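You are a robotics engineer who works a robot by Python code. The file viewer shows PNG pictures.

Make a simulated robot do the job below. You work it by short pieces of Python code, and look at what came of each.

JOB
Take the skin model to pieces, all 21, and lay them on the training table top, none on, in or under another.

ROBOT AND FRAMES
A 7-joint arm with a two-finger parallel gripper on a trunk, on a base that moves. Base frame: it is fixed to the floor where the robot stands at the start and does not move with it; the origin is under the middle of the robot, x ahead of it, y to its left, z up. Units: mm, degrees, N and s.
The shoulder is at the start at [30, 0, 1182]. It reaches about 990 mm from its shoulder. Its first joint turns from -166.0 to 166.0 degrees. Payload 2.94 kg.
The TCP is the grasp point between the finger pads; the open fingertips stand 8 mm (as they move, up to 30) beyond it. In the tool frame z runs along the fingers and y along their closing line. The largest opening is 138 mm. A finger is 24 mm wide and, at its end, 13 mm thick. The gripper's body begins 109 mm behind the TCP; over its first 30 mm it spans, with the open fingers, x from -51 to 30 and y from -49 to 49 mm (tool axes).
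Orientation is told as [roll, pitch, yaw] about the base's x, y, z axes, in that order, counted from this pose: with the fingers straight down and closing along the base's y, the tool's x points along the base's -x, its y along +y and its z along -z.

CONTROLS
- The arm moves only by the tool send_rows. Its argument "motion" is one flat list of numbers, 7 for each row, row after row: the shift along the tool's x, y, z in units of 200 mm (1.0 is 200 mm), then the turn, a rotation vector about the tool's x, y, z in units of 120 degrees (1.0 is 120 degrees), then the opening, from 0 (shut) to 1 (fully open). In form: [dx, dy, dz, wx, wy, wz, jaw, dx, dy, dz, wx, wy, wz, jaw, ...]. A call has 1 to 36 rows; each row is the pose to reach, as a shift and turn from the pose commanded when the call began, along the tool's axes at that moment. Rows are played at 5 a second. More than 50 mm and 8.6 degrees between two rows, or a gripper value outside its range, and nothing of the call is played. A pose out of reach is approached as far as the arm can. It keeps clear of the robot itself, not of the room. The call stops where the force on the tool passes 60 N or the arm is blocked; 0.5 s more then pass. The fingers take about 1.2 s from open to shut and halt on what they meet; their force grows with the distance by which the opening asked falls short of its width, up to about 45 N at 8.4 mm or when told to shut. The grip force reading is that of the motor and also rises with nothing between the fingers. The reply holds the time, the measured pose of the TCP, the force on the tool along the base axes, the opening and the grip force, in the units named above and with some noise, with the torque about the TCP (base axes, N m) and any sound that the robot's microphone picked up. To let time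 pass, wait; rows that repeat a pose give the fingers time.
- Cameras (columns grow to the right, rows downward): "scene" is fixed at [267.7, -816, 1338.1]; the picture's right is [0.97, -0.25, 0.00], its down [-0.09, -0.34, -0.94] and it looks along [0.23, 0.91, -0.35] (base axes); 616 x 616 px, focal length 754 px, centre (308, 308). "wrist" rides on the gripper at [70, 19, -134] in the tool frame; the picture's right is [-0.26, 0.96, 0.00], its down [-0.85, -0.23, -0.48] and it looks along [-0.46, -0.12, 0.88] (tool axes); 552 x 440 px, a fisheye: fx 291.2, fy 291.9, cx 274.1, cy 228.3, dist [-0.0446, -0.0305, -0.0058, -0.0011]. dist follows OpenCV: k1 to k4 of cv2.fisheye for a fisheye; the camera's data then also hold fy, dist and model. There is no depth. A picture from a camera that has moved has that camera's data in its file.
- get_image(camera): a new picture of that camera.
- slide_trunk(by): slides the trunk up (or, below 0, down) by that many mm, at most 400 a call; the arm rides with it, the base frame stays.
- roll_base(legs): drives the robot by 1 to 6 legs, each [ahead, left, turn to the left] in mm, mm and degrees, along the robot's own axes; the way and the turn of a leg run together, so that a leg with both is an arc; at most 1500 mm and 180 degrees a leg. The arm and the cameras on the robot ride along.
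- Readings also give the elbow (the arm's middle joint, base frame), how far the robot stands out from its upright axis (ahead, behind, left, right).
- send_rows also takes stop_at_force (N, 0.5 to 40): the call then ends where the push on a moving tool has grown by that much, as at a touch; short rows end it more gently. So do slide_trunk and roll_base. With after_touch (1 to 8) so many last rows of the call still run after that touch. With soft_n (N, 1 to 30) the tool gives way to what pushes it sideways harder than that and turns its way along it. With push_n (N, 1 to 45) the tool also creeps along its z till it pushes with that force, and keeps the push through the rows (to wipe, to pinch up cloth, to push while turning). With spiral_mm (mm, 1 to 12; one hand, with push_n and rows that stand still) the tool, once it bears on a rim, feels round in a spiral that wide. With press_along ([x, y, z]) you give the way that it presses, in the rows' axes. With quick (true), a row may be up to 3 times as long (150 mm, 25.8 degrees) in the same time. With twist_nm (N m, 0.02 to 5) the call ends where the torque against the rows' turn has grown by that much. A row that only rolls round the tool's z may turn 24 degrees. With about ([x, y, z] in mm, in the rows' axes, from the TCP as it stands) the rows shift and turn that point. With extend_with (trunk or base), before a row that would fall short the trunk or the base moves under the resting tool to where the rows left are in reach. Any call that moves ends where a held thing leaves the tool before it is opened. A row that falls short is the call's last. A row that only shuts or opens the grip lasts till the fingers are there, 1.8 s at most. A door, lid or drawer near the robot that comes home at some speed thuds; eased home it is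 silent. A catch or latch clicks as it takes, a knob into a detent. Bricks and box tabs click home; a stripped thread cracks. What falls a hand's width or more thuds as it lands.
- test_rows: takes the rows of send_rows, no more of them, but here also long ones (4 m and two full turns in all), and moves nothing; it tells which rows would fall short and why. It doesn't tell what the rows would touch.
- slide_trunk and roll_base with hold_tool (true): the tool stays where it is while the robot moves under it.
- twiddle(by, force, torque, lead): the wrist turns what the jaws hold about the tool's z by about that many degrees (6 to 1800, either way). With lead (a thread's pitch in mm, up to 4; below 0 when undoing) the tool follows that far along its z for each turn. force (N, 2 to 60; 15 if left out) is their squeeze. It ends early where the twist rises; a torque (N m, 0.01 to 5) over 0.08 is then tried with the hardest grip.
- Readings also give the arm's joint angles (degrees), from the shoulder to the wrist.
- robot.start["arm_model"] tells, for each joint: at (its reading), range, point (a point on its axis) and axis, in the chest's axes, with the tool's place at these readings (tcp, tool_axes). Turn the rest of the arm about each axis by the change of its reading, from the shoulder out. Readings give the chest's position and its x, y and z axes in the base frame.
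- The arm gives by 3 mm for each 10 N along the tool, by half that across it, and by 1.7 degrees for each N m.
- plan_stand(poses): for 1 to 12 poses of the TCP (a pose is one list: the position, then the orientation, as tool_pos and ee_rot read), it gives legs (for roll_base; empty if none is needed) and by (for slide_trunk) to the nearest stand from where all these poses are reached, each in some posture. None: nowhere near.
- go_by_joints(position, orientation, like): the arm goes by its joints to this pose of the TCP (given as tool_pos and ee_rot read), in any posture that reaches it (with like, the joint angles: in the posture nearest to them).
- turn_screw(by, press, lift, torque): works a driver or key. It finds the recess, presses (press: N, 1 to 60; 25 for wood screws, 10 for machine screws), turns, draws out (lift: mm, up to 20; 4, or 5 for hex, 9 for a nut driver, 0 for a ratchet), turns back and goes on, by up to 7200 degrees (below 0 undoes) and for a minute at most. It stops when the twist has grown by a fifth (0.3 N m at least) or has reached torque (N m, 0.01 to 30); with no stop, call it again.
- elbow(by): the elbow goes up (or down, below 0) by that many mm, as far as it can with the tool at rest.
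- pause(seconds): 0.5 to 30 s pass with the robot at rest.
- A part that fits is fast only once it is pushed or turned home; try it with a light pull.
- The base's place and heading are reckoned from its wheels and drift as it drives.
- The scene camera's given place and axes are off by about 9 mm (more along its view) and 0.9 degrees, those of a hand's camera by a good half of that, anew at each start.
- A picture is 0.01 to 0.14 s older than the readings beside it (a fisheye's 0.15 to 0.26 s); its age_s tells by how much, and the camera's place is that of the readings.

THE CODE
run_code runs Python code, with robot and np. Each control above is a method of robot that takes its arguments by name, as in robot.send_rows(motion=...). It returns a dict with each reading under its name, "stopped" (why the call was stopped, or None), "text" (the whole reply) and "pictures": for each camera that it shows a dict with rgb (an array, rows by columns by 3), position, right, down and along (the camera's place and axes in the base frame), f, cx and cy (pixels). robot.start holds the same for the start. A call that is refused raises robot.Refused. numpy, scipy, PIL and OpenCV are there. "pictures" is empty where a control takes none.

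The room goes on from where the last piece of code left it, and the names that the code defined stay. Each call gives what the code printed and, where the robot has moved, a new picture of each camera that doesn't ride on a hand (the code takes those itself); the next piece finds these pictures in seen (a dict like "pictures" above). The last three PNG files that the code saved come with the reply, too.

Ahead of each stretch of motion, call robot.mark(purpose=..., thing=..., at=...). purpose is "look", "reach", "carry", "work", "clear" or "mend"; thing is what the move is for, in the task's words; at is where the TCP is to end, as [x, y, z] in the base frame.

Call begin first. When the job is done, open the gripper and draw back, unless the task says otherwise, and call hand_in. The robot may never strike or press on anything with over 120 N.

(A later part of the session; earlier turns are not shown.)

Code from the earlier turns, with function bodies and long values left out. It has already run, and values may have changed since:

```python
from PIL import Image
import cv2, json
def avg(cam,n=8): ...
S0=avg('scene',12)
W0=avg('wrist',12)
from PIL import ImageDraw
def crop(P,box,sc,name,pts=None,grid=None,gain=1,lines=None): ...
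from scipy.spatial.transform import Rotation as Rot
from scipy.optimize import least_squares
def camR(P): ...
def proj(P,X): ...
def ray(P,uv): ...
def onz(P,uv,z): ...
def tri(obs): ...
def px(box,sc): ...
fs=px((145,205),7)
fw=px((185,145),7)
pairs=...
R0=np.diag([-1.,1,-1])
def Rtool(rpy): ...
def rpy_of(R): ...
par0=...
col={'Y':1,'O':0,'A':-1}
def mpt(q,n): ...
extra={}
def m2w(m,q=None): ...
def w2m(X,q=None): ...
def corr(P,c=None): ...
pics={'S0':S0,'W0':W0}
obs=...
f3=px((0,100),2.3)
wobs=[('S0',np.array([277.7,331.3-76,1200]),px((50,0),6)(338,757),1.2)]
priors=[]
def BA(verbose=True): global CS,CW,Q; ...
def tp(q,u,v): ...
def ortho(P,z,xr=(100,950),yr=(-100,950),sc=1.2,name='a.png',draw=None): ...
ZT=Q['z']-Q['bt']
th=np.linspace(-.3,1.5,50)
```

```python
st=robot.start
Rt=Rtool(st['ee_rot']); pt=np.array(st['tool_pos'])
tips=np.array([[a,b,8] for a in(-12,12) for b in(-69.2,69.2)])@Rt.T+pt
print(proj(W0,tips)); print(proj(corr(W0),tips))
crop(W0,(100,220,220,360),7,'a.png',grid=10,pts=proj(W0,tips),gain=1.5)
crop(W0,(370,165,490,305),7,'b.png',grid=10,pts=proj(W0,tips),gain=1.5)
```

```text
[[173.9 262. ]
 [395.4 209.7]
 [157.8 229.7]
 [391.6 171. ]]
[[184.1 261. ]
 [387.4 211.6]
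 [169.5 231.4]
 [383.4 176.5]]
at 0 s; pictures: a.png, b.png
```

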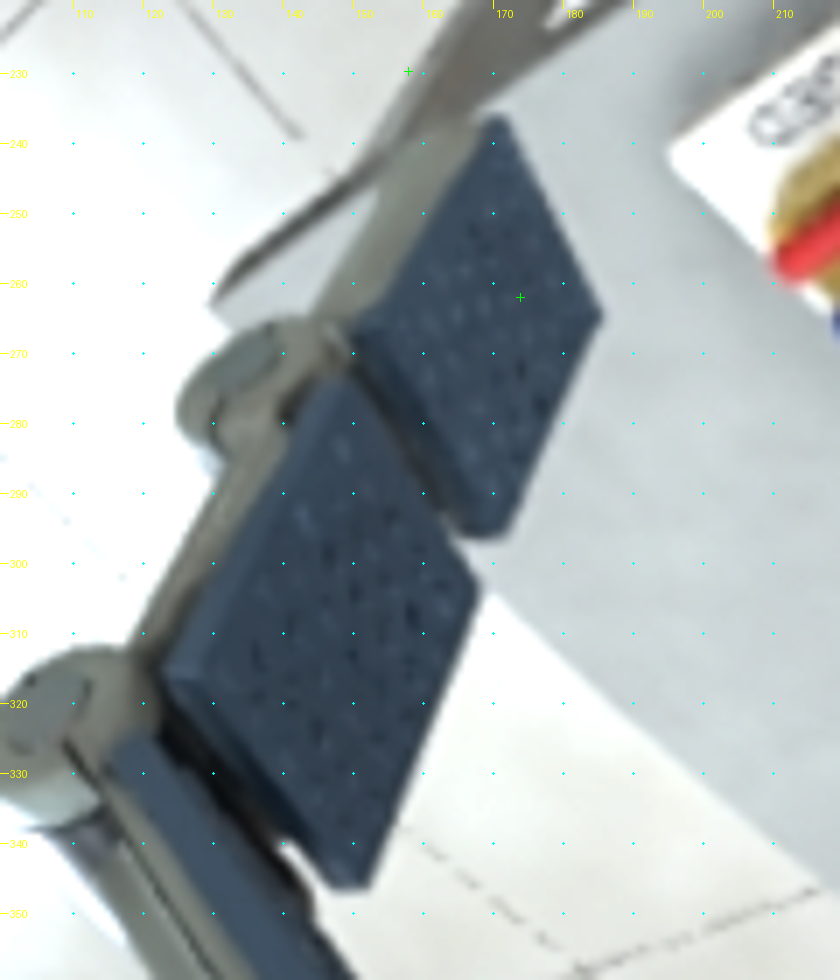

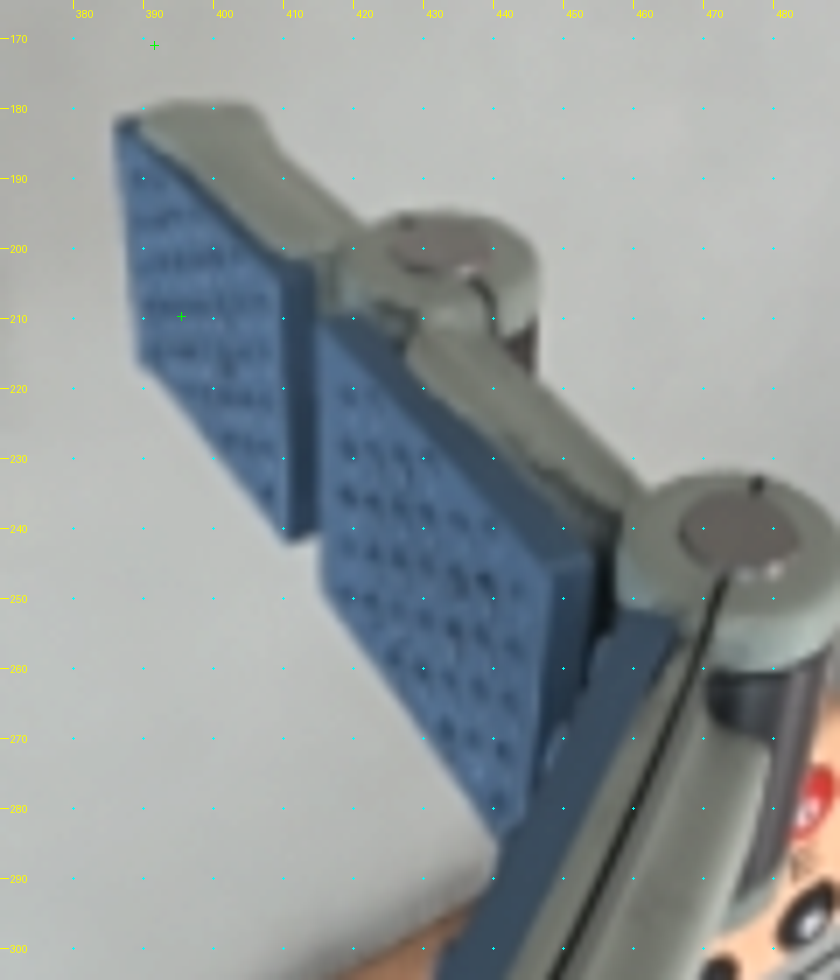

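```python
for X,uv in zip(tips,[(185.5,264.5),(389,216),(171,235.7),(386,181.5)]): wobs.append(('W0',X,uv,0.8))
BA()
last=dict(robot.start)
def show(r):
    global last
    last=r
    print('t',r['clock'],'stop',r['stopped'],'pos',r['tool_pos'],'rot',r['ee_rot'],'F',r['force'],'T',r['torque'],'open',r['opening'],'gf',r['grasp_force'],'q',r['joint angles'])
    ex=[l for l in r['text'].split('\n') if l.split(':')[0] not in robot.start]
    if ex: print('   ',ex)
    return r
robot.mark(purpose='reach',thing='skin model',at=[268,546,1208])
r=show(robot.roll_base(legs=[[-10,215,0]])); print(r['text'])
W1=avg('wrist',8); S1=avg('scene',6)
crop(W1,(0,0,552,440),2,'a.png')
```

```text
CS [5.92, 0.42, 11.51, -0.35, 0.27, -0.06] CW [-2.34, -3.86, -16.08, -0.15, -0.1, 0.3] [4.18, 3.04, 7.99, 0.12, 0.2, 0.12, 0.87, 0.73, 0.71, 0.21, 0.23, 0.16]
{'x': (508.6, 2.3), 'y': (309.0, 1.3), 'z': (899.9, 3.0), 'yaw': (21.5, 0.2), 'p': (83.2, 0.6), 'w': (53.2, 0.5), 'Lf': (119.0, 1.0), 'hf': (29.3, 0.5), 'Ld': (74.2, 0.7), 'hdY': (44.6, 0.7), 'hdO': (44.0, 0.6), 'hdA': (28.5, 0.5), 'Le': (43.6, 0.5), 'heY': (13.7, 0.6), 'heO': (13.7, 0.5), 'heA': (13.1, 0.4), 'bu0': (-143.7, 1.2), 'bu1': (12.4, 0.7), 'bw': (133.9, 1.0), 'bt': (15.1, 0.6), 'hu': (-28.0, 0.4), 'hl': (53.3, 0.6), 'tu': (-174.1, 1.7), 'tv0': (-338.7, 2.8), 'tv1': (720.8, 9.1), 'tu1': (751.2, 6.9), 'ta': (-3.9, 0.2)}
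rms 0.8272287598134465
W0 htA [-0.1  1.3]
S0 fAfl_ [ 0.  -1.2]
S0 fAfl [ 0.  -1.6]
t 2.5 stop None pos [266.6, 546.2, 1207.9] rot [-0.1, 0.0, 0.1] F [0.2, -0.5, 0.3] T [0.03, 0.0, 0.01] open 138.4 gf 0.1 q [-22.2, 6.1, 33.7, 99.8, -3.5, 75.1, 56.7]
clock: 2.5
tool_pos: [266.6, 546.2, 1207.9]
ee_rot: [-0.1, 0.0, 0.1]
force: [0.2, -0.5, 0.3]
torque: [0.03, 0.0, 0.01]
opening: 138.4
grasp_force: 0.1
joint angles: [-22.2, 6.1, 33.7, 99.8, -3.5, 75.1, 56.7]
elbow: [73.8, 256.6, 1539.0]
trunk travel left (down, up): [-403.0, 51.0]
robot x, y, heading: [-10.4, 214.9, 0.1]
stands out: [328.0, 283.0, 424.0, 283.0]
chest position: [-10.8, 212.2, 1181.2]
chest axes: [[1.0, 0.0018, -0.0001], [-0.0018, 1.0, 0.0005], [0.0001, -0.0005, 1.0]]
at 3 s; pictures: scene, a.png
```

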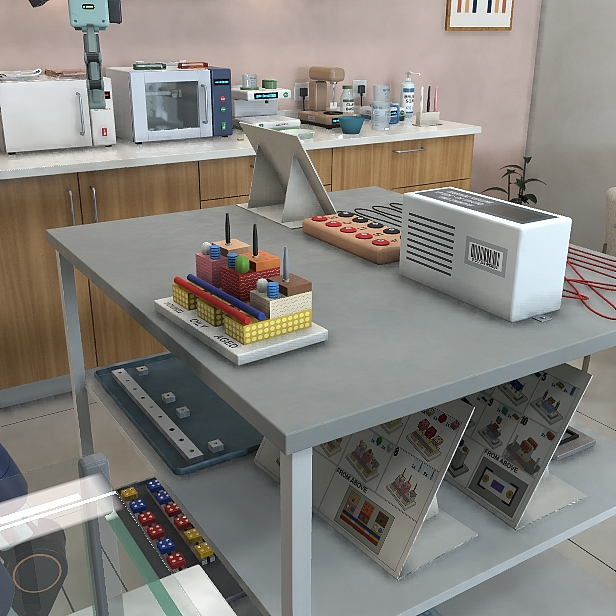

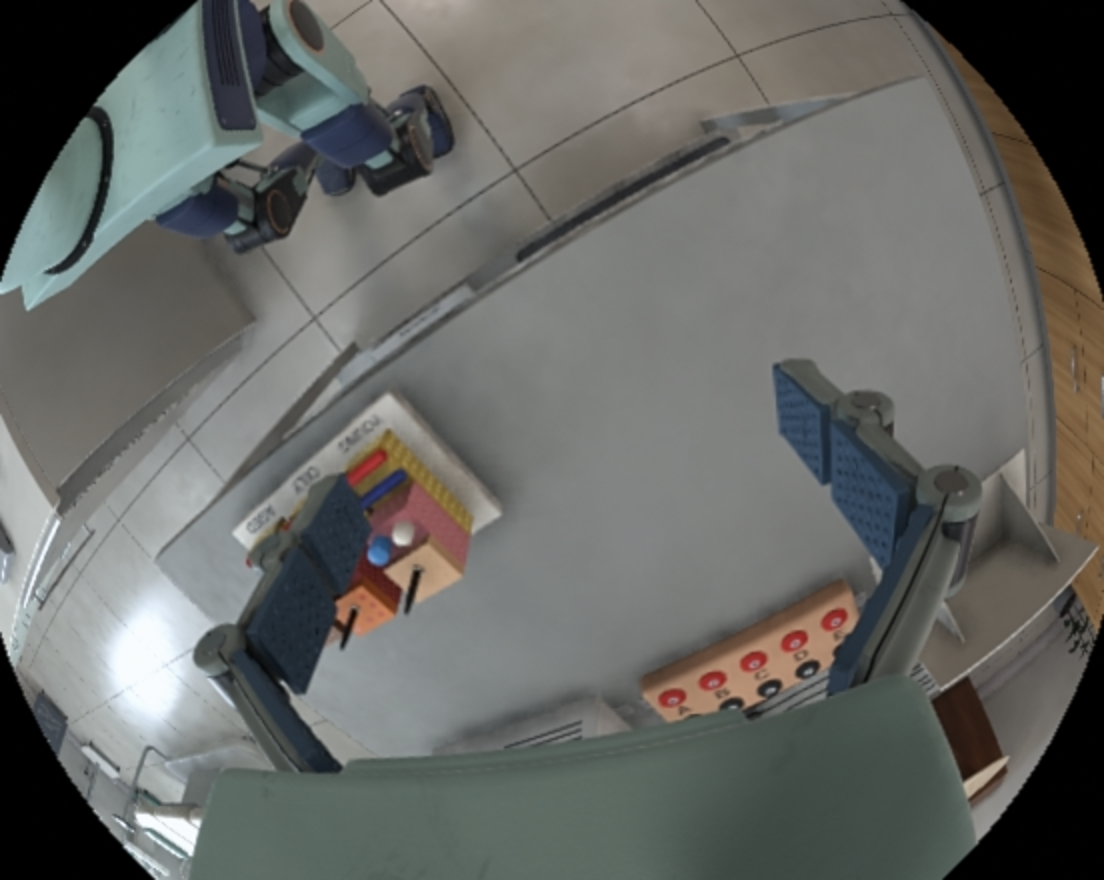

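```python
from scipy.spatial.transform import Slerp
OMAX=138.4
def Rm(yaw,tilt=0,lean=0): return Rtool([0,0,Q['yaw']+yaw])@Rot.from_euler('y',tilt,degrees=True).as_matrix()@Rot.from_euler('x',lean,degrees=True).as_matrix()
def cur(): return np.array(last['tool_pos'],float),Rtool(last['ee_rot'])
jaw=OMAX; cmd=None
def mkrows(wps,start=None,j0=None,tau=0.4,wmax=41):
    # wps: (p,R,jaw or None,speed)
    p0,Ra=start or cmd or cur(); j=jaw if j0 is None else j0
    ts=[0];ps=[p0];Rs=[Ra];js=[j]
    for p,R,jj,v in wps:
        ang=np.degrees(Rot.from_matrix(Rs[-1].T@R).magnitude())
        ts.append(ts[-1]+max(np.linalg.norm(p-ps[-1])/v,ang/wmax,0.02)); ps.append(np.array(p,float)); Rs.append(R); js.append(js[-1] if jj is None else jj)
    ps=np.array(ps); sl=Slerp(ts,Rot.from_matrix(Rs)); T=ts[-1]+tau; n=int(np.ceil(T/0.2)); out=[]
    for t in np.arange(1,n+1)*T/n:
        tt=np.clip(t-np.linspace(0,tau,21),0,ts[-1])
        out.append((np.array([np.interp(tt,ts,ps[:,i]).mean() for i in range(3)]),sl(tt).mean().as_matrix(),np.interp(tt,ts,js).mean()))
    return out
def flat(rows,start):
    p0,Ra=start; m=[]
    for p,R,j in rows: m+=list(Ra.T@(p-p0)/200)+list(np.degrees(Rot.from_matrix(Ra.T@R).as_rotvec())/120)+[float(np.clip(j/OMAX,0,1))]
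    return [float(x) for x in m]
def play(rows,**kw):
    global cmd,jaw
    while rows:
        ch,rows=rows[:36],rows[36:]
        r=show(robot.send_rows(motion=flat(ch,cmd or cur()),**kw)); jaw=ch[-1][2]
        if r['stopped']: cmd=None; return r
        cmd=(ch[-1][0],ch[-1][1])
    p,R=cur(); print('    err',p-cmd[0],np.degrees(Rot.from_matrix(R@cmd[1].T).as_rotvec()))
    return r
def go(wps,tau=0.4,**kw): return play(mkrows(wps,tau=tau),**kw)
def grip(o,**kw):
    p,R=cmd or cur(); return play([(p,R,o)],**kw)
def test(poses):
    r=robot.test_rows(motion=flat([(p,R,jaw) for p,R in poses],cmd or cur())); print(r['text'])
def tcp(m,R,off):   # model point m shall be at tool offset off
    return m2w(m)-R@np.array(off,float)
Rg=Rm(90,60); Rp=Rm(90,-30)
hY=mpt(Q,'hbY')+[0,0,22]
pre=tcp(hY,Rg,[0,0,85]); print(pre,rpy_of(Rg))
zt=-Q['bt']
test([(pre,Rg),(tcp(hY,Rg,[0,0,25]),Rg),(tcp(hY+[0,0,50],Rg,[0,0,25]),Rg),(tcp([150,480,zt+5],Rp,[0,0,25]),Rp),(tcp([-60,-96,70],Rg,[0,0,25]),Rg),(tcp([80,-210,zt+5],Rm(0),[0,0,25]),Rm(0)),(tcp([170,200,zt+5],Rm(0),[0,0,25]),Rm(0))])
def wire(q=None,parts='fde',cols='YOA',base=True):
    q=q or Q; L=[]
    for c in cols:
        for k in parts:
            top=[mpt(q,k+c+s) for s in['fl','fr','br','bl','fl']]; L.append(top)
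            for s in['fl','fr','br','bl']: L.append([mpt(q,k+c+s),mpt(q,k+c+s+'_')])
    if base: L.append([mpt(q,n) for n in['bFY','bFA','bBA','bBY','bFY']])
    return L
def allpts():
    return [k+c+s+t for k in 'fde' for c in 'YOA' for s in['fl','fr','br','bl'] for t in['','_']]+['bFY','bFA','bBA','bBY']+['h'+a+c for a in'tb' for c in'YOA']
def pp(P,names): return proj(corr(P),m2w([mpt(Q,n) for n in names]))
crop(W1,(105,185,265,335),7,'a.png',grid=10,pts=pp(W1,['bFY','bFA','bBY','htY','htO','hbY','hbO','eYfl','eYbl','eYfr','eObl','fYfl_','fYbl_']))
```

```text
[ 425.2  444.7 1053.5] [  0.   60.  111.5]
every row is in reach
at 3 s; pictures: scene, a.png
```

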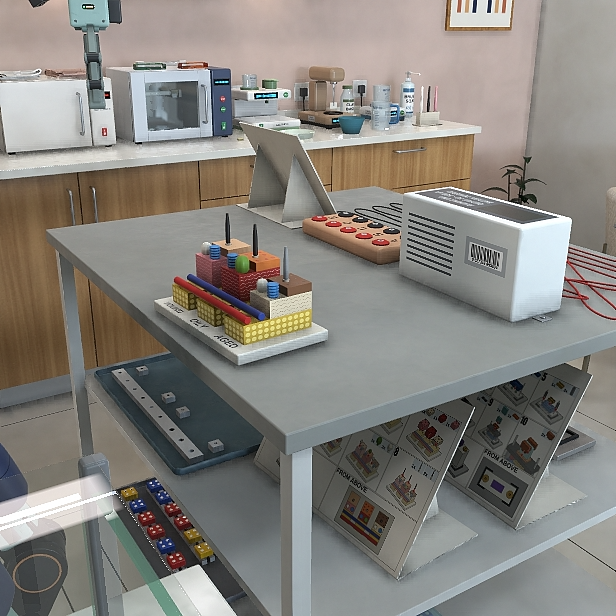

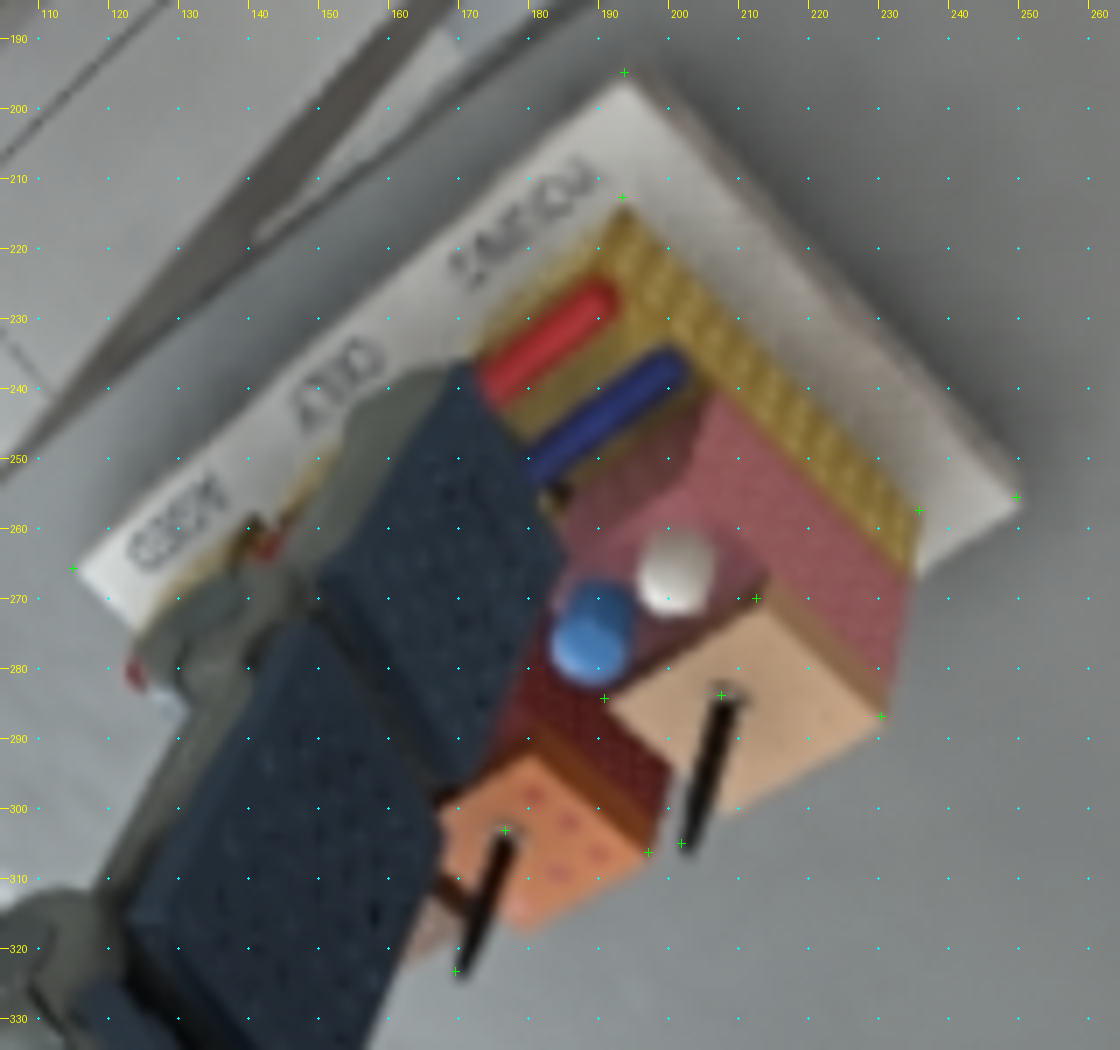

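```python
f=px((105,185),7)
for k,a in {'bFY':(625,78),'bFA':(76,573),'bBY':(1023,505),'htY':(688,851),'htO':(461,977),'hbY':(726,703),'hbO':(508,838),'eYfr':(607,706),'eYbl':(886,722),'fYfl_':(625,203),'eObl':(652,857),'eOfl':(535,752)}.items(): obs.append(('W1',k,f(*a),0.6))
BA()
Rg=Rm(90,60); Rp=Rm(90,-30)
hY=mpt(Q,'hbY')+[0,0,22]
pre=tcp(hY,Rg,[0,0,80])
robot.mark(purpose='reach',thing='hair of the young skin',at=tcp(hY,Rg,[0,0,25]).tolist())
go([(tcp(hY,Rg,[0,0,120]),Rg,32,200),(pre,Rg,32,120)])
W2=avg('wrist',8); S2=avg('scene',6)
crop(W2,(0,0,552,440),2.4,'a.png',pts=pp(W2,allpts()))
crop(S2,(120,100,340,320),5,'b.png')
```

```text
Traceback (most recent call last):
  File "code9", line 4, in <module>
    BA()
    ~~^^
  File "code4", line 44, in BA
    o=least_squares(res,np.r_[np.zeros(12),list(par0.values())],loss='soft_l1',f_scale=2)
  File "code4", line 42, in res
    r=[(proj(C[p],m2w(mpt(q,n),q))[0]-uv)/s for p,n,uv,s in obs]+[(proj(C[p],X)[0]-uv)/s for p,X,uv,s in wobs]
             ~^^^
KeyError: 'W1'
at 3 s; pictures: none, as the robot has not moved
```

```python
pics['W1']=W1
BA()
Rg=Rm(90,60); Rp=Rm(90,-30)
hY=mpt(Q,'hbY')+[0,0,22]
pre=tcp(hY,Rg,[0,0,80])
robot.mark(purpose='reach',thing='hair of the young skin',at=tcp(hY,Rg,[0,0,25]).tolist())
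go([(tcp(hY,Rg,[0,0,120]),Rg,32,200),(pre,Rg,32,120)])
W2=avg('wrist',8); S2=avg('scene',6)
crop(W2,(0,0,552,440),2.4,'a.png',pts=pp(W2,allpts()))
crop(S2,(120,100,340,320),5,'b.png')
```

```text
CS [1.27, 1.73, 8.17, -0.34, 0.56, 0.06] CW [-2.23, -4.06, -16.08, -0.2, -0.13, 0.66] [3.15, 2.52, 3.49, 0.12, 0.15, 0.1, 0.76, 0.71, 0.72, 0.2, 0.2, 0.1]
{'x': (509.7, 1.2), 'y': (308.1, 1.1), 'z': (899.0, 1.4), 'yaw': (21.1, 0.1), 'p': (83.3, 0.2), 'w': (53.4, 0.3), 'Lf': (119.2, 0.5), 'hf': (29.3, 0.4), 'Ld': (74.3, 0.4), 'hdY': (44.7, 0.7), 'hdO': (44.1, 0.5), 'hdA': (28.6, 0.5), 'Le': (43.7, 0.4), 'heY': (13.8, 0.6), 'heO': (13.7, 0.5), 'heA': (13.1, 0.4), 'bu0': (-144.0, 0.6), 'bu1': (12.7, 0.6), 'bw': (134.1, 0.5), 'bt': (15.2, 0.6), 'hu': (-28.1, 0.4), 'hl': (53.4, 0.4), 'tu': (-174.4, 1.2), 'tv0': (-339.5, 2.1), 'tv1': (723.6, 8.8), 'tu1': (753.4, 5.5), 'ta': (-3.9, 0.2)}
rms 0.8058945238660508
W0 htA [0.  1.4]
S0 fAfl_ [ 0.  -1.2]
S0 fAfl [-0.  -1.6]
t 6.7 stop None pos [429.7, 441.0, 1050.4] rot [0.1, 59.9, 111.1] F [-0.3, 0.2, 0.4] T [-0.06, 0.01, 0.01] open 32.0 gf 0.1 q [-37.8, 47.7, 23.3, 89.8, -58.1, 98.2, -28.9]
    ["joints allow a turn about the tool's z of: [290.0, -150.0]"]
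    err [ 1.2  0.6 -0. ] [ 0.1  0.1 -0.1]
at 7 s; pictures: scene, a.png, b.png
```

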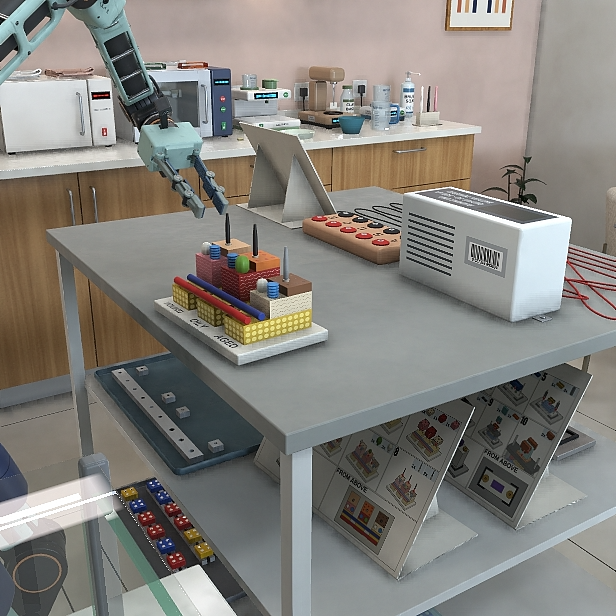

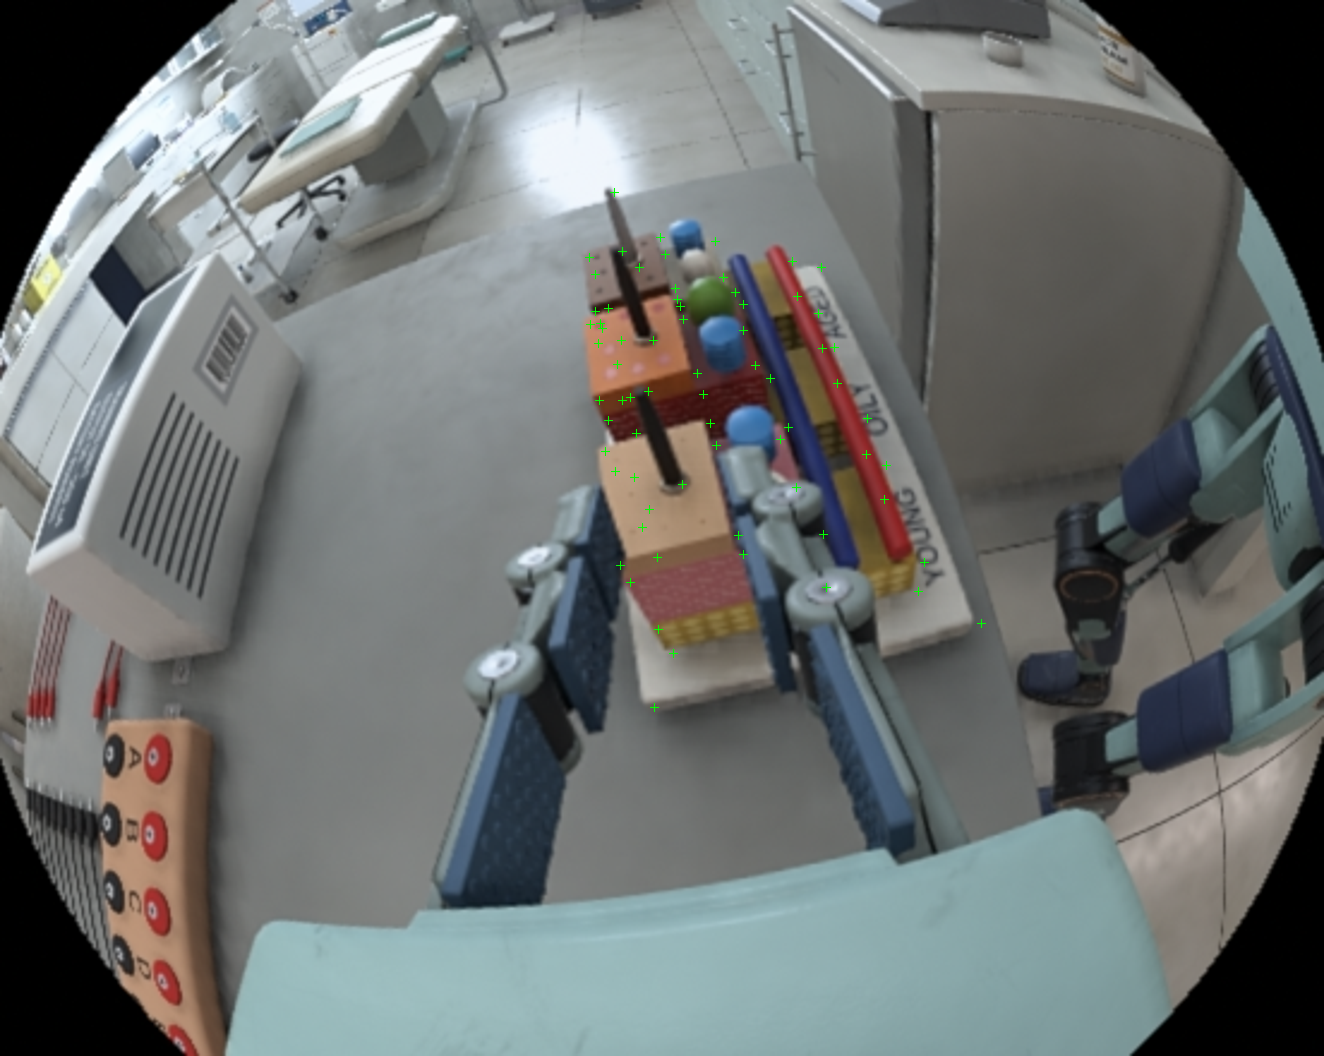

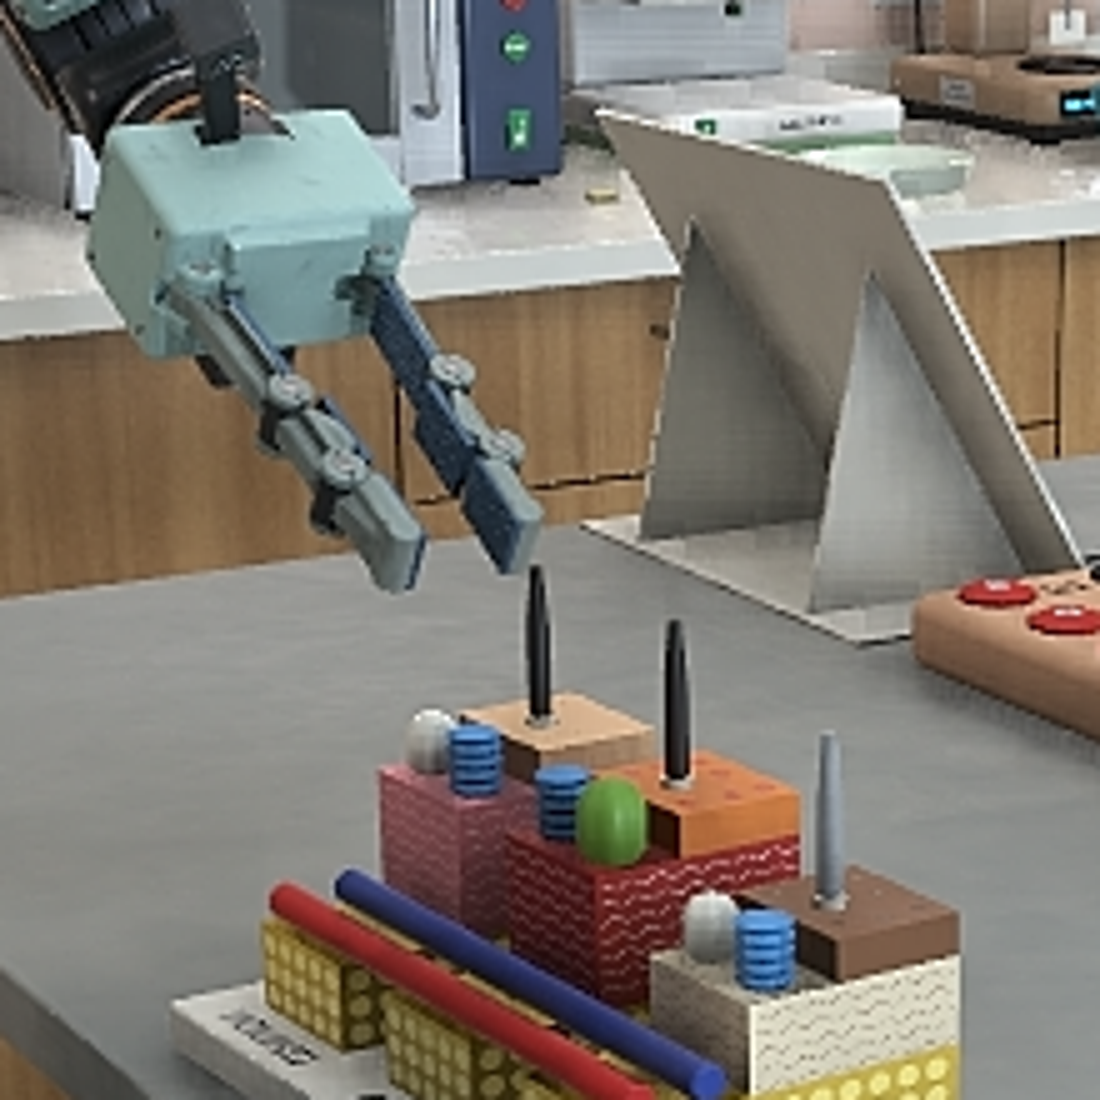

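```python
W2['pose']=cur()
crop(W2,(230,65,370,195),9,'a.png',grid=10,gain=1.2)
crop(W2,(220,160,415,305),7,'b.png',grid=10,gain=1.2)
crop(S2,(170,165,240,230),14,'c.png',grid=10,gain=1.2)
```

```text
at 7 s; pictures: a.png, b.png, c.png
```

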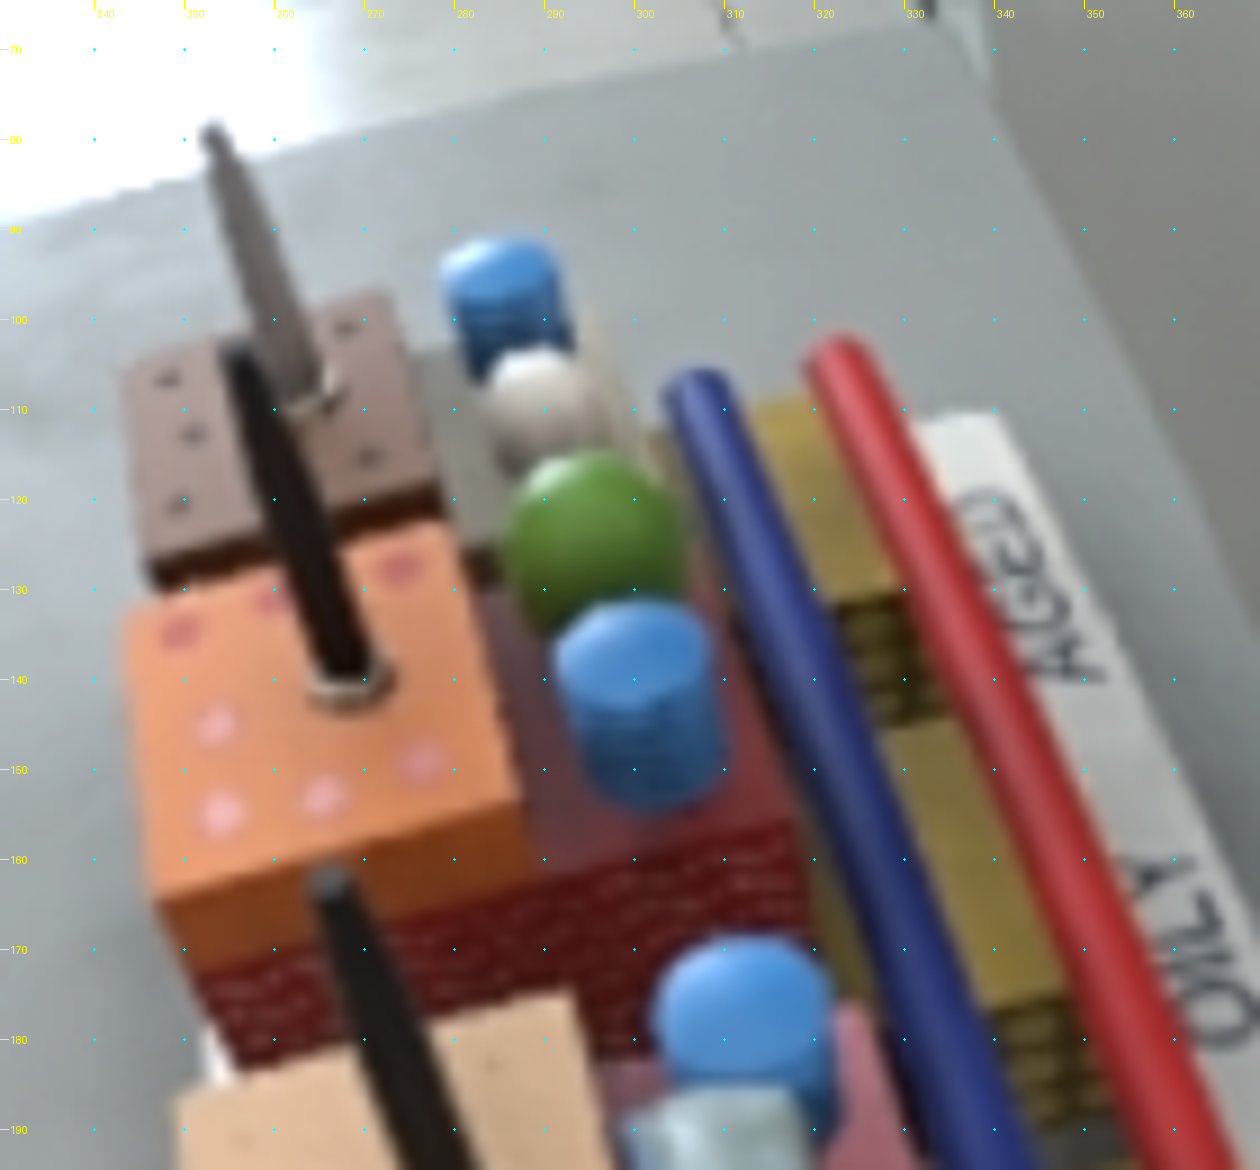

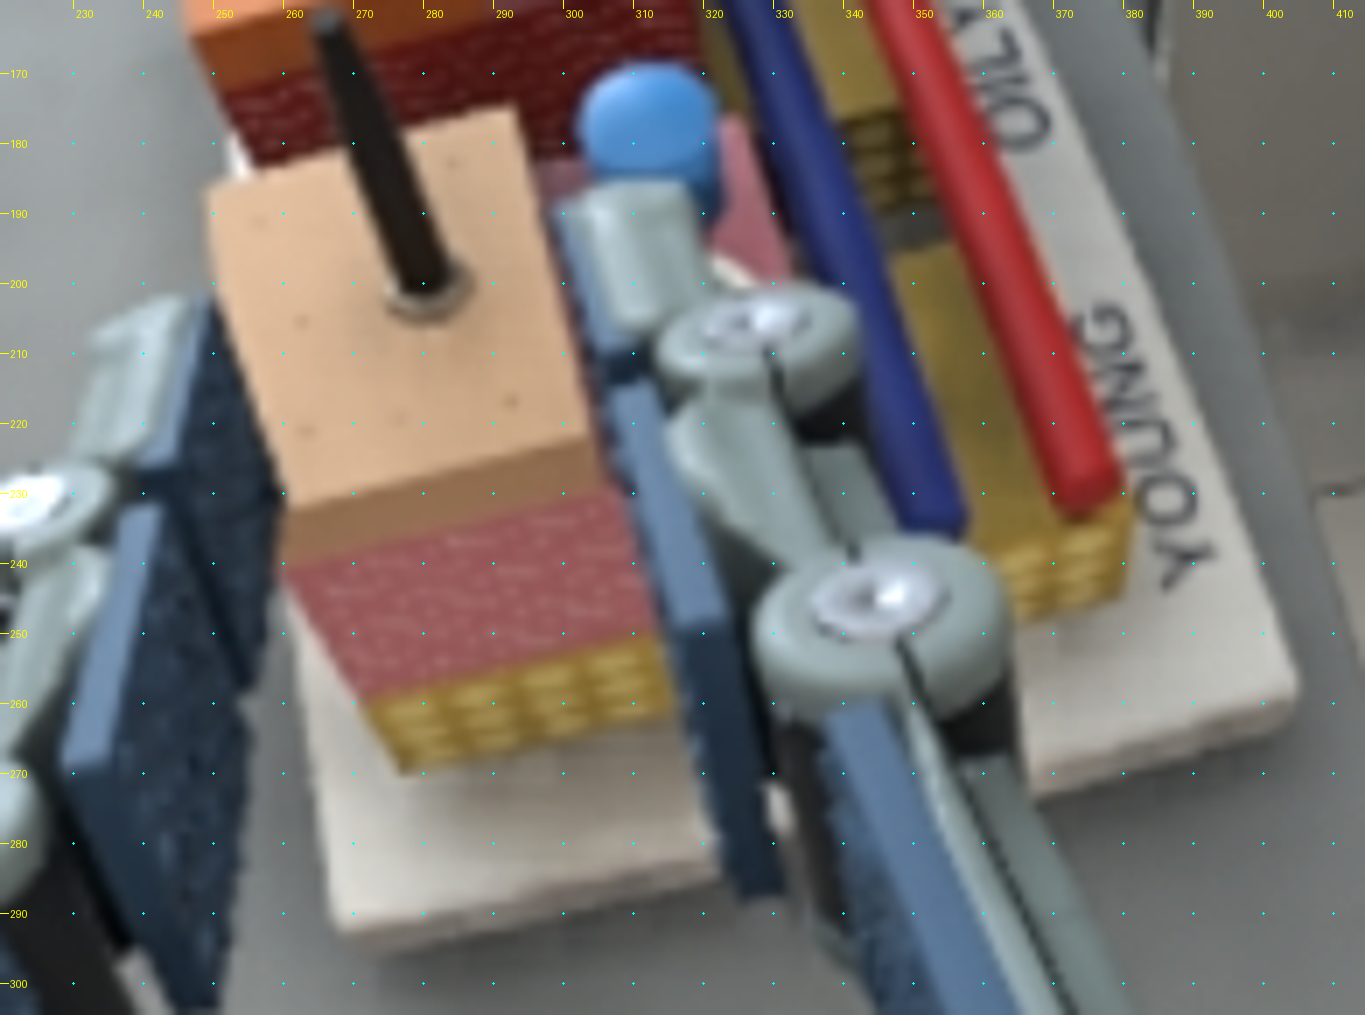

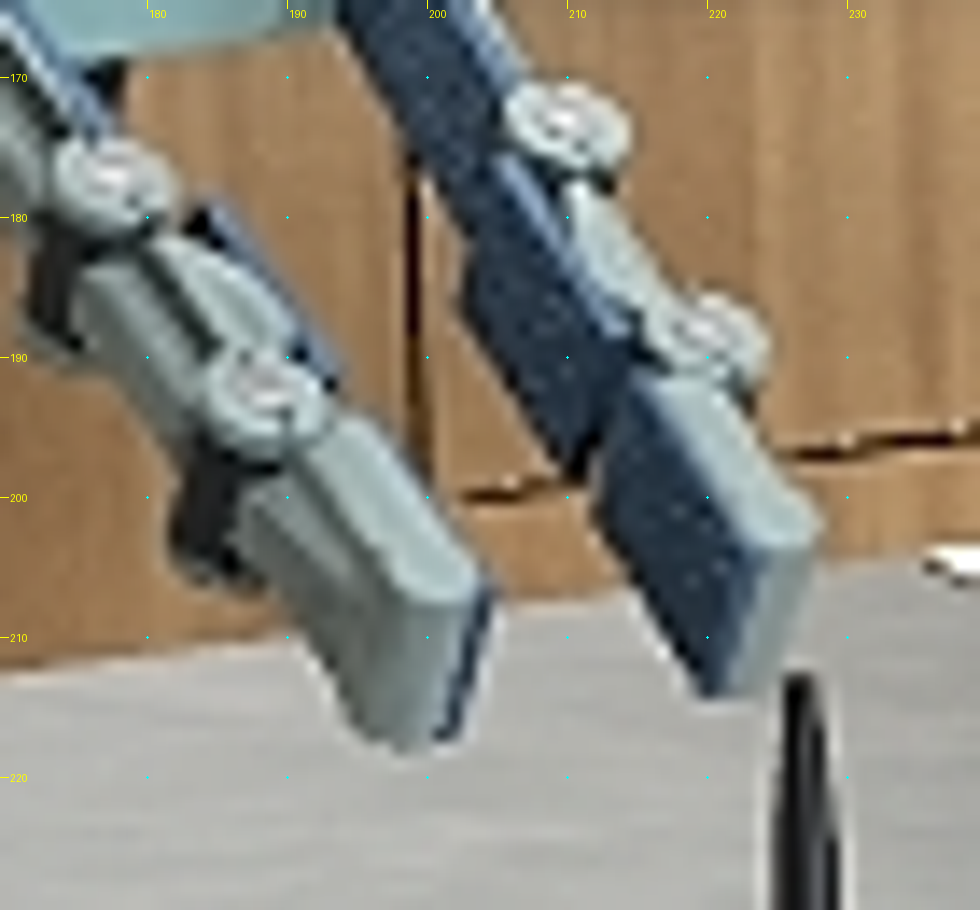

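```python
pics['W2']=W2
fa=px((230,65),9); fb=px((220,160),7); fc=px((170,165),14)
for k,a in {'htA':(211,130),'htO':(240,352),'htY':(329,882),'hbO':(347,677),'hbA':(307,388),'eAbr':(118,362),'eAfr':(390,286),'eAbl':(143,562),'eAfl':(441,482),'eObr':(122,608),'eOfr':(450,520),'eObl':(153,902),'eOfl':(520,798),'dObl':(195,975),'dOfl':(795,816),'eYbr':(172,1098),'eYfr':(574,988),'dYfr':(862,999),'bFA':(997,411)}.items(): obs.append(('W2',k,fa(*a),0.5))
for k,a in {'hbY':(427,284),'eYbl':(286,511),'eYfl':(592,431),'dYbl':(279,570),'fYbl':(363,702),'fYbl_':(403,776),'fYfl_':(1124,597),'bFY':(1300,686),'bBY':(338,930)}.items(): obs.append(('W2',k,fb(*a),0.5))
par0.update(gu=-60,gv=13,gh=22,ru=-112,vu=-88,vz=36,vl=110,tip32=28)
sg={'Y':-1,'O':1,'A':-1}   # side of the blue gland
for c in 'YOA': extra['g'+c]=lambda q,c=c:[q['gu'],q['p']*col[c]+sg[c]*q['gv'],q['hf']+q['hd'+c]+q['gh']]
for c in 'YA':
    extra['r'+c]=lambda q,c=c:[q['ru'],q['vl']*col[c],q['vz']]; extra['v'+c]=lambda q,c=c:[q['vu'],q['vl']*col[c],q['vz']]
for k,a in {'gA':(499,268),'gO':(632,652),'gY':(742,1000),'rA':(838,365),'vA':(697,398)}.items(): obs.append(('W2',k,fa(*a),0.6))
obs.append(('W2','rY',fb(1088,487),0.8))
for k,a in {'gY':(488,290),'gO':(611,347),'gA':(895,552),'rA':(718,810),'vA':(818,782),'rY':(222,523),'vY':(313,504)}.items(): obs.append(('S0',k,fs(*a),0.5))
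for k,a in {'gY':(925,690),'gO':(708,820),'gA':(336,1002),'rY':(912,303),'vY':(972,383)}.items(): obs.append(('W0',k,fw(*a),0.8))
p2,R2=W2['pose']
for n,(sx,sy) in {'t++':(1,1),'t-+':(-1,1),'t+-':(1,-1),'t--':(-1,-1)}.items():
    extra[n]=lambda q,sx=sx,sy=sy:w2m(p2+R2@[12*sx,16*sy,q['tip32']],q)
for k,a in {'t++':(497,595),'t-+':(458,740),'t+-':(750,553),'t--':(705,700)}.items(): obs.append(('S0',k,fc(*a),0.5))
for k,a in {'t++':(553,205),'t+-':(213,297),'t--':(283,492)}.items(): obs.append(('W2',k,fb(*a),0.6))
pics['W0t']=W0; wobs=[wobs[0]]+[('W0t',)+w[1:] for w in wobs[1:]]
obs=[o for o in obs if not(o[0]=='S0' and o[1].startswith('fAfl'))]
def BA(verbose=True):
    global Q,CS,CW,DP
    keys=list(par0); wk=[k for k in pics if k[0]=='W' and k!='W0t']; nk=len(keys)
    sig=np.concatenate([[4,4,1,.15,.15,.4] if k=='W0' else [.6,.6,.6,.12,.12,.12] for k in wk])
    def res(x):
        q=dict(zip(keys,x[12:12+nk])); C={k:corr(P,x[6:12] if P.get('model')=='fisheye' else x[:6]) for k,P in pics.items()}
        for k,d in zip(wk,x[12+nk:].reshape(-1,6)):
            P=C[k]; P['position']=P['position']+d[:3]; Rr=Rot.from_rotvec(np.radians(d[3:])).as_matrix()
            for a in['right','down','along']: P[a]=Rr@P[a]
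        M=m2w([mpt(q,o[1]) for o in obs],q); r=np.zeros((len(obs),2))
        for k in C:
            I=[i for i,o in enumerate(obs) if o[0]==k]
            if I: r[I]=(proj(C[k],M[I])-np.array([obs[i][2] for i in I]))/np.array([[obs[i][3]] for i in I])
        return np.concatenate([r.ravel()]+[(proj(C[p],X)[0]-uv)/s for p,X,uv,s in wobs]+[x[:12]/np.array([5,5,10,.55,.55,.55,4,4,12,.4,.4,.4]),(x[12:12+nk]-np.array(list(par0.values())))/200,x[12+nk:]/sig,[f(q) for f in priors]])
    o=least_squares(res,np.r_[CS,CW,[Q.get(k,par0[k]) for k in keys],np.zeros(len(sig))],loss='soft_l1',f_scale=2)
    Q=dict(zip(keys,o.x[12:])); CS=o.x[:6]; CW=o.x[6:12]; DP=dict(zip(wk,o.x[12+nk:].reshape(-1,6)))
    sd=np.sqrt(np.diag(np.linalg.inv(o.jac.T@o.jac)))
    if verbose:
        print('CS',np.round(CS,2).tolist(),'CW',np.round(CW,2).tolist(),np.round(sd[:12],2).tolist()); print({k:(round(float(v),1),round(float(s),1)) for (k,v),s in zip(Q.items(),sd[12:])}); print(DP)
        r=o.fun[:2*(len(obs)+len(wobs))].reshape(-1,2); print('rms',np.sqrt((r**2).mean()))
        for ob,rr in zip(obs+wobs,r):
            if np.abs(rr).max()>2.5: print(ob[0],ob[1],rr*ob[3])
BA()
print('hair in tool',R2.T@(m2w(mpt(Q,'hbY')+[0,0,22])-p2))
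```

```text
CS [6.89, 1.52, 3.89, -0.35, 0.46, -0.08] CW [-2.55, -4.81, -16.05, -0.47, -0.03, 0.38] [3.91, 2.47, 5.28, 0.1, 0.17, 0.1, 0.54, 0.48, 0.65, 0.12, 0.13, 0.14]
{'x': (512.8, 0.7), 'y': (307.7, 1.2), 'z': (898.7, 1.1), 'yaw': (21.3, 0.2), 'p': (83.8, 0.4), 'w': (53.8, 0.3), 'Lf': (119.4, 0.5), 'hf': (29.6, 0.4), 'Ld': (74.4, 0.4), 'hdY': (44.5, 0.5), 'hdO': (44.2, 0.5), 'hdA': (28.5, 0.5), 'Le': (43.7, 0.3), 'heY': (13.9, 0.4), 'heO': (13.9, 0.4), 'heA': (13.5, 0.4), 'bu0': (-144.1, 0.6), 'bu1': (13.8, 0.5), 'bw': (134.2, 0.6), 'bt': (15.6, 0.6), 'hu': (-27.7, 0.3), 'hl': (52.9, 0.4), 'tu': (-174.6, 1.3), 'tv0': (-340.3, 2.3), 'tv1': (725.1, 8.4), 'tu1': (757.0, 5.7), 'ta': (-3.9, 0.2), 'gu': (-60.7, 0.4), 'gv': (14.2, 0.4), 'gh': (20.1, 0.4), 'ru': (-111.8, 0.6), 'vu': (-87.7, 0.6), 'vz': (36.4, 0.5), 'vl': (109.1, 0.6), 'tip32': (31.6, 1.2)}
{'W0': array([ 0.9,  0.2,  0.4, -0. , -0. , -0.2]), 'W1': array([-0. , -0. , -0.1,  0. ,  0. , -0. ]), 'W2': array([-0.1,  0.4, -0.2,  0.1,  0. , -0. ])}
rms 0.9842332770256246
S0 bFY [-0.2 -1. ]
W2 eYbl [-5.5  0.9]
W2 t++ [-1.8  0.3]
hair in tool [ 0.7 -1.7 81.2]
at 7 s; pictures: none, as the robot has not moved
```

```python
obs=[o for o in obs if not(o[0]=='W2' and o[1]=='eYbl')]
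priors=[lambda q:(q['tip32']-30)/0.7]
BA(False); print({k:round(float(Q[k]),1) for k in['x','y','z','yaw','hu','bt']})
print(np.std([robot.get_image(camera='wrist')['pictures']['wrist']['position'] for i in range(5)],0))
Rg=Rm(90,60); Rp=Rm(90,-30); COR=[12,0,30]
def etop(c): return Q['hf']+Q['hd'+c]+Q['he'+c]
def hair_g(c): return tcp([Q['hu'],Q['p']*col[c]-7,etop(c)+28],Rg,COR)
bias=cur()[0]-cmd[0]
g=hair_g('Y')-bias
go([(g,Rg,26,90)])
W3=avg('wrist',4); W3['pose']=cur()
print('hair in tool',cur()[1].T@(m2w(mpt(Q,'hbY')+[0,0,22])-cur()[0]))
crop(W3,(200,100,380,300),6,'a.png',pts=pp(W3,['htY','htO','hbO','hbY','eYbr','eYfr','eObl','eOfl','eYbl','eYfl']),gain=1.2)
S=avg('scene',3); crop(S,(170,170,290,290),8,'b.png')
```

```text
{'x': 512.4, 'y': 308.8, 'z': 899.5, 'yaw': 21.3, 'hu': -27.7, 'bt': 15.6}
[0. 0. 0.]
t 8.3 stop None pos [445.7, 399.6, 1019.4] rot [-0.1, 59.8, 111.0] F [0.7, 0.4, -0.2] T [-0.04, -0.01, 0.0] open 27.6 gf 0.1 q [-34.4, 48.3, 21.3, 94.9, -60.6, 92.3, -26.9]
    ["joints allow a turn about the tool's z of: [290.0, -150.0]"]
    err [-0.3  0.3 -0.6] [ 0.2  0.  -0.2]
hair in tool [ 5.3 -1.6 26.1]
at 8 s; pictures: scene, a.png, b.png
```

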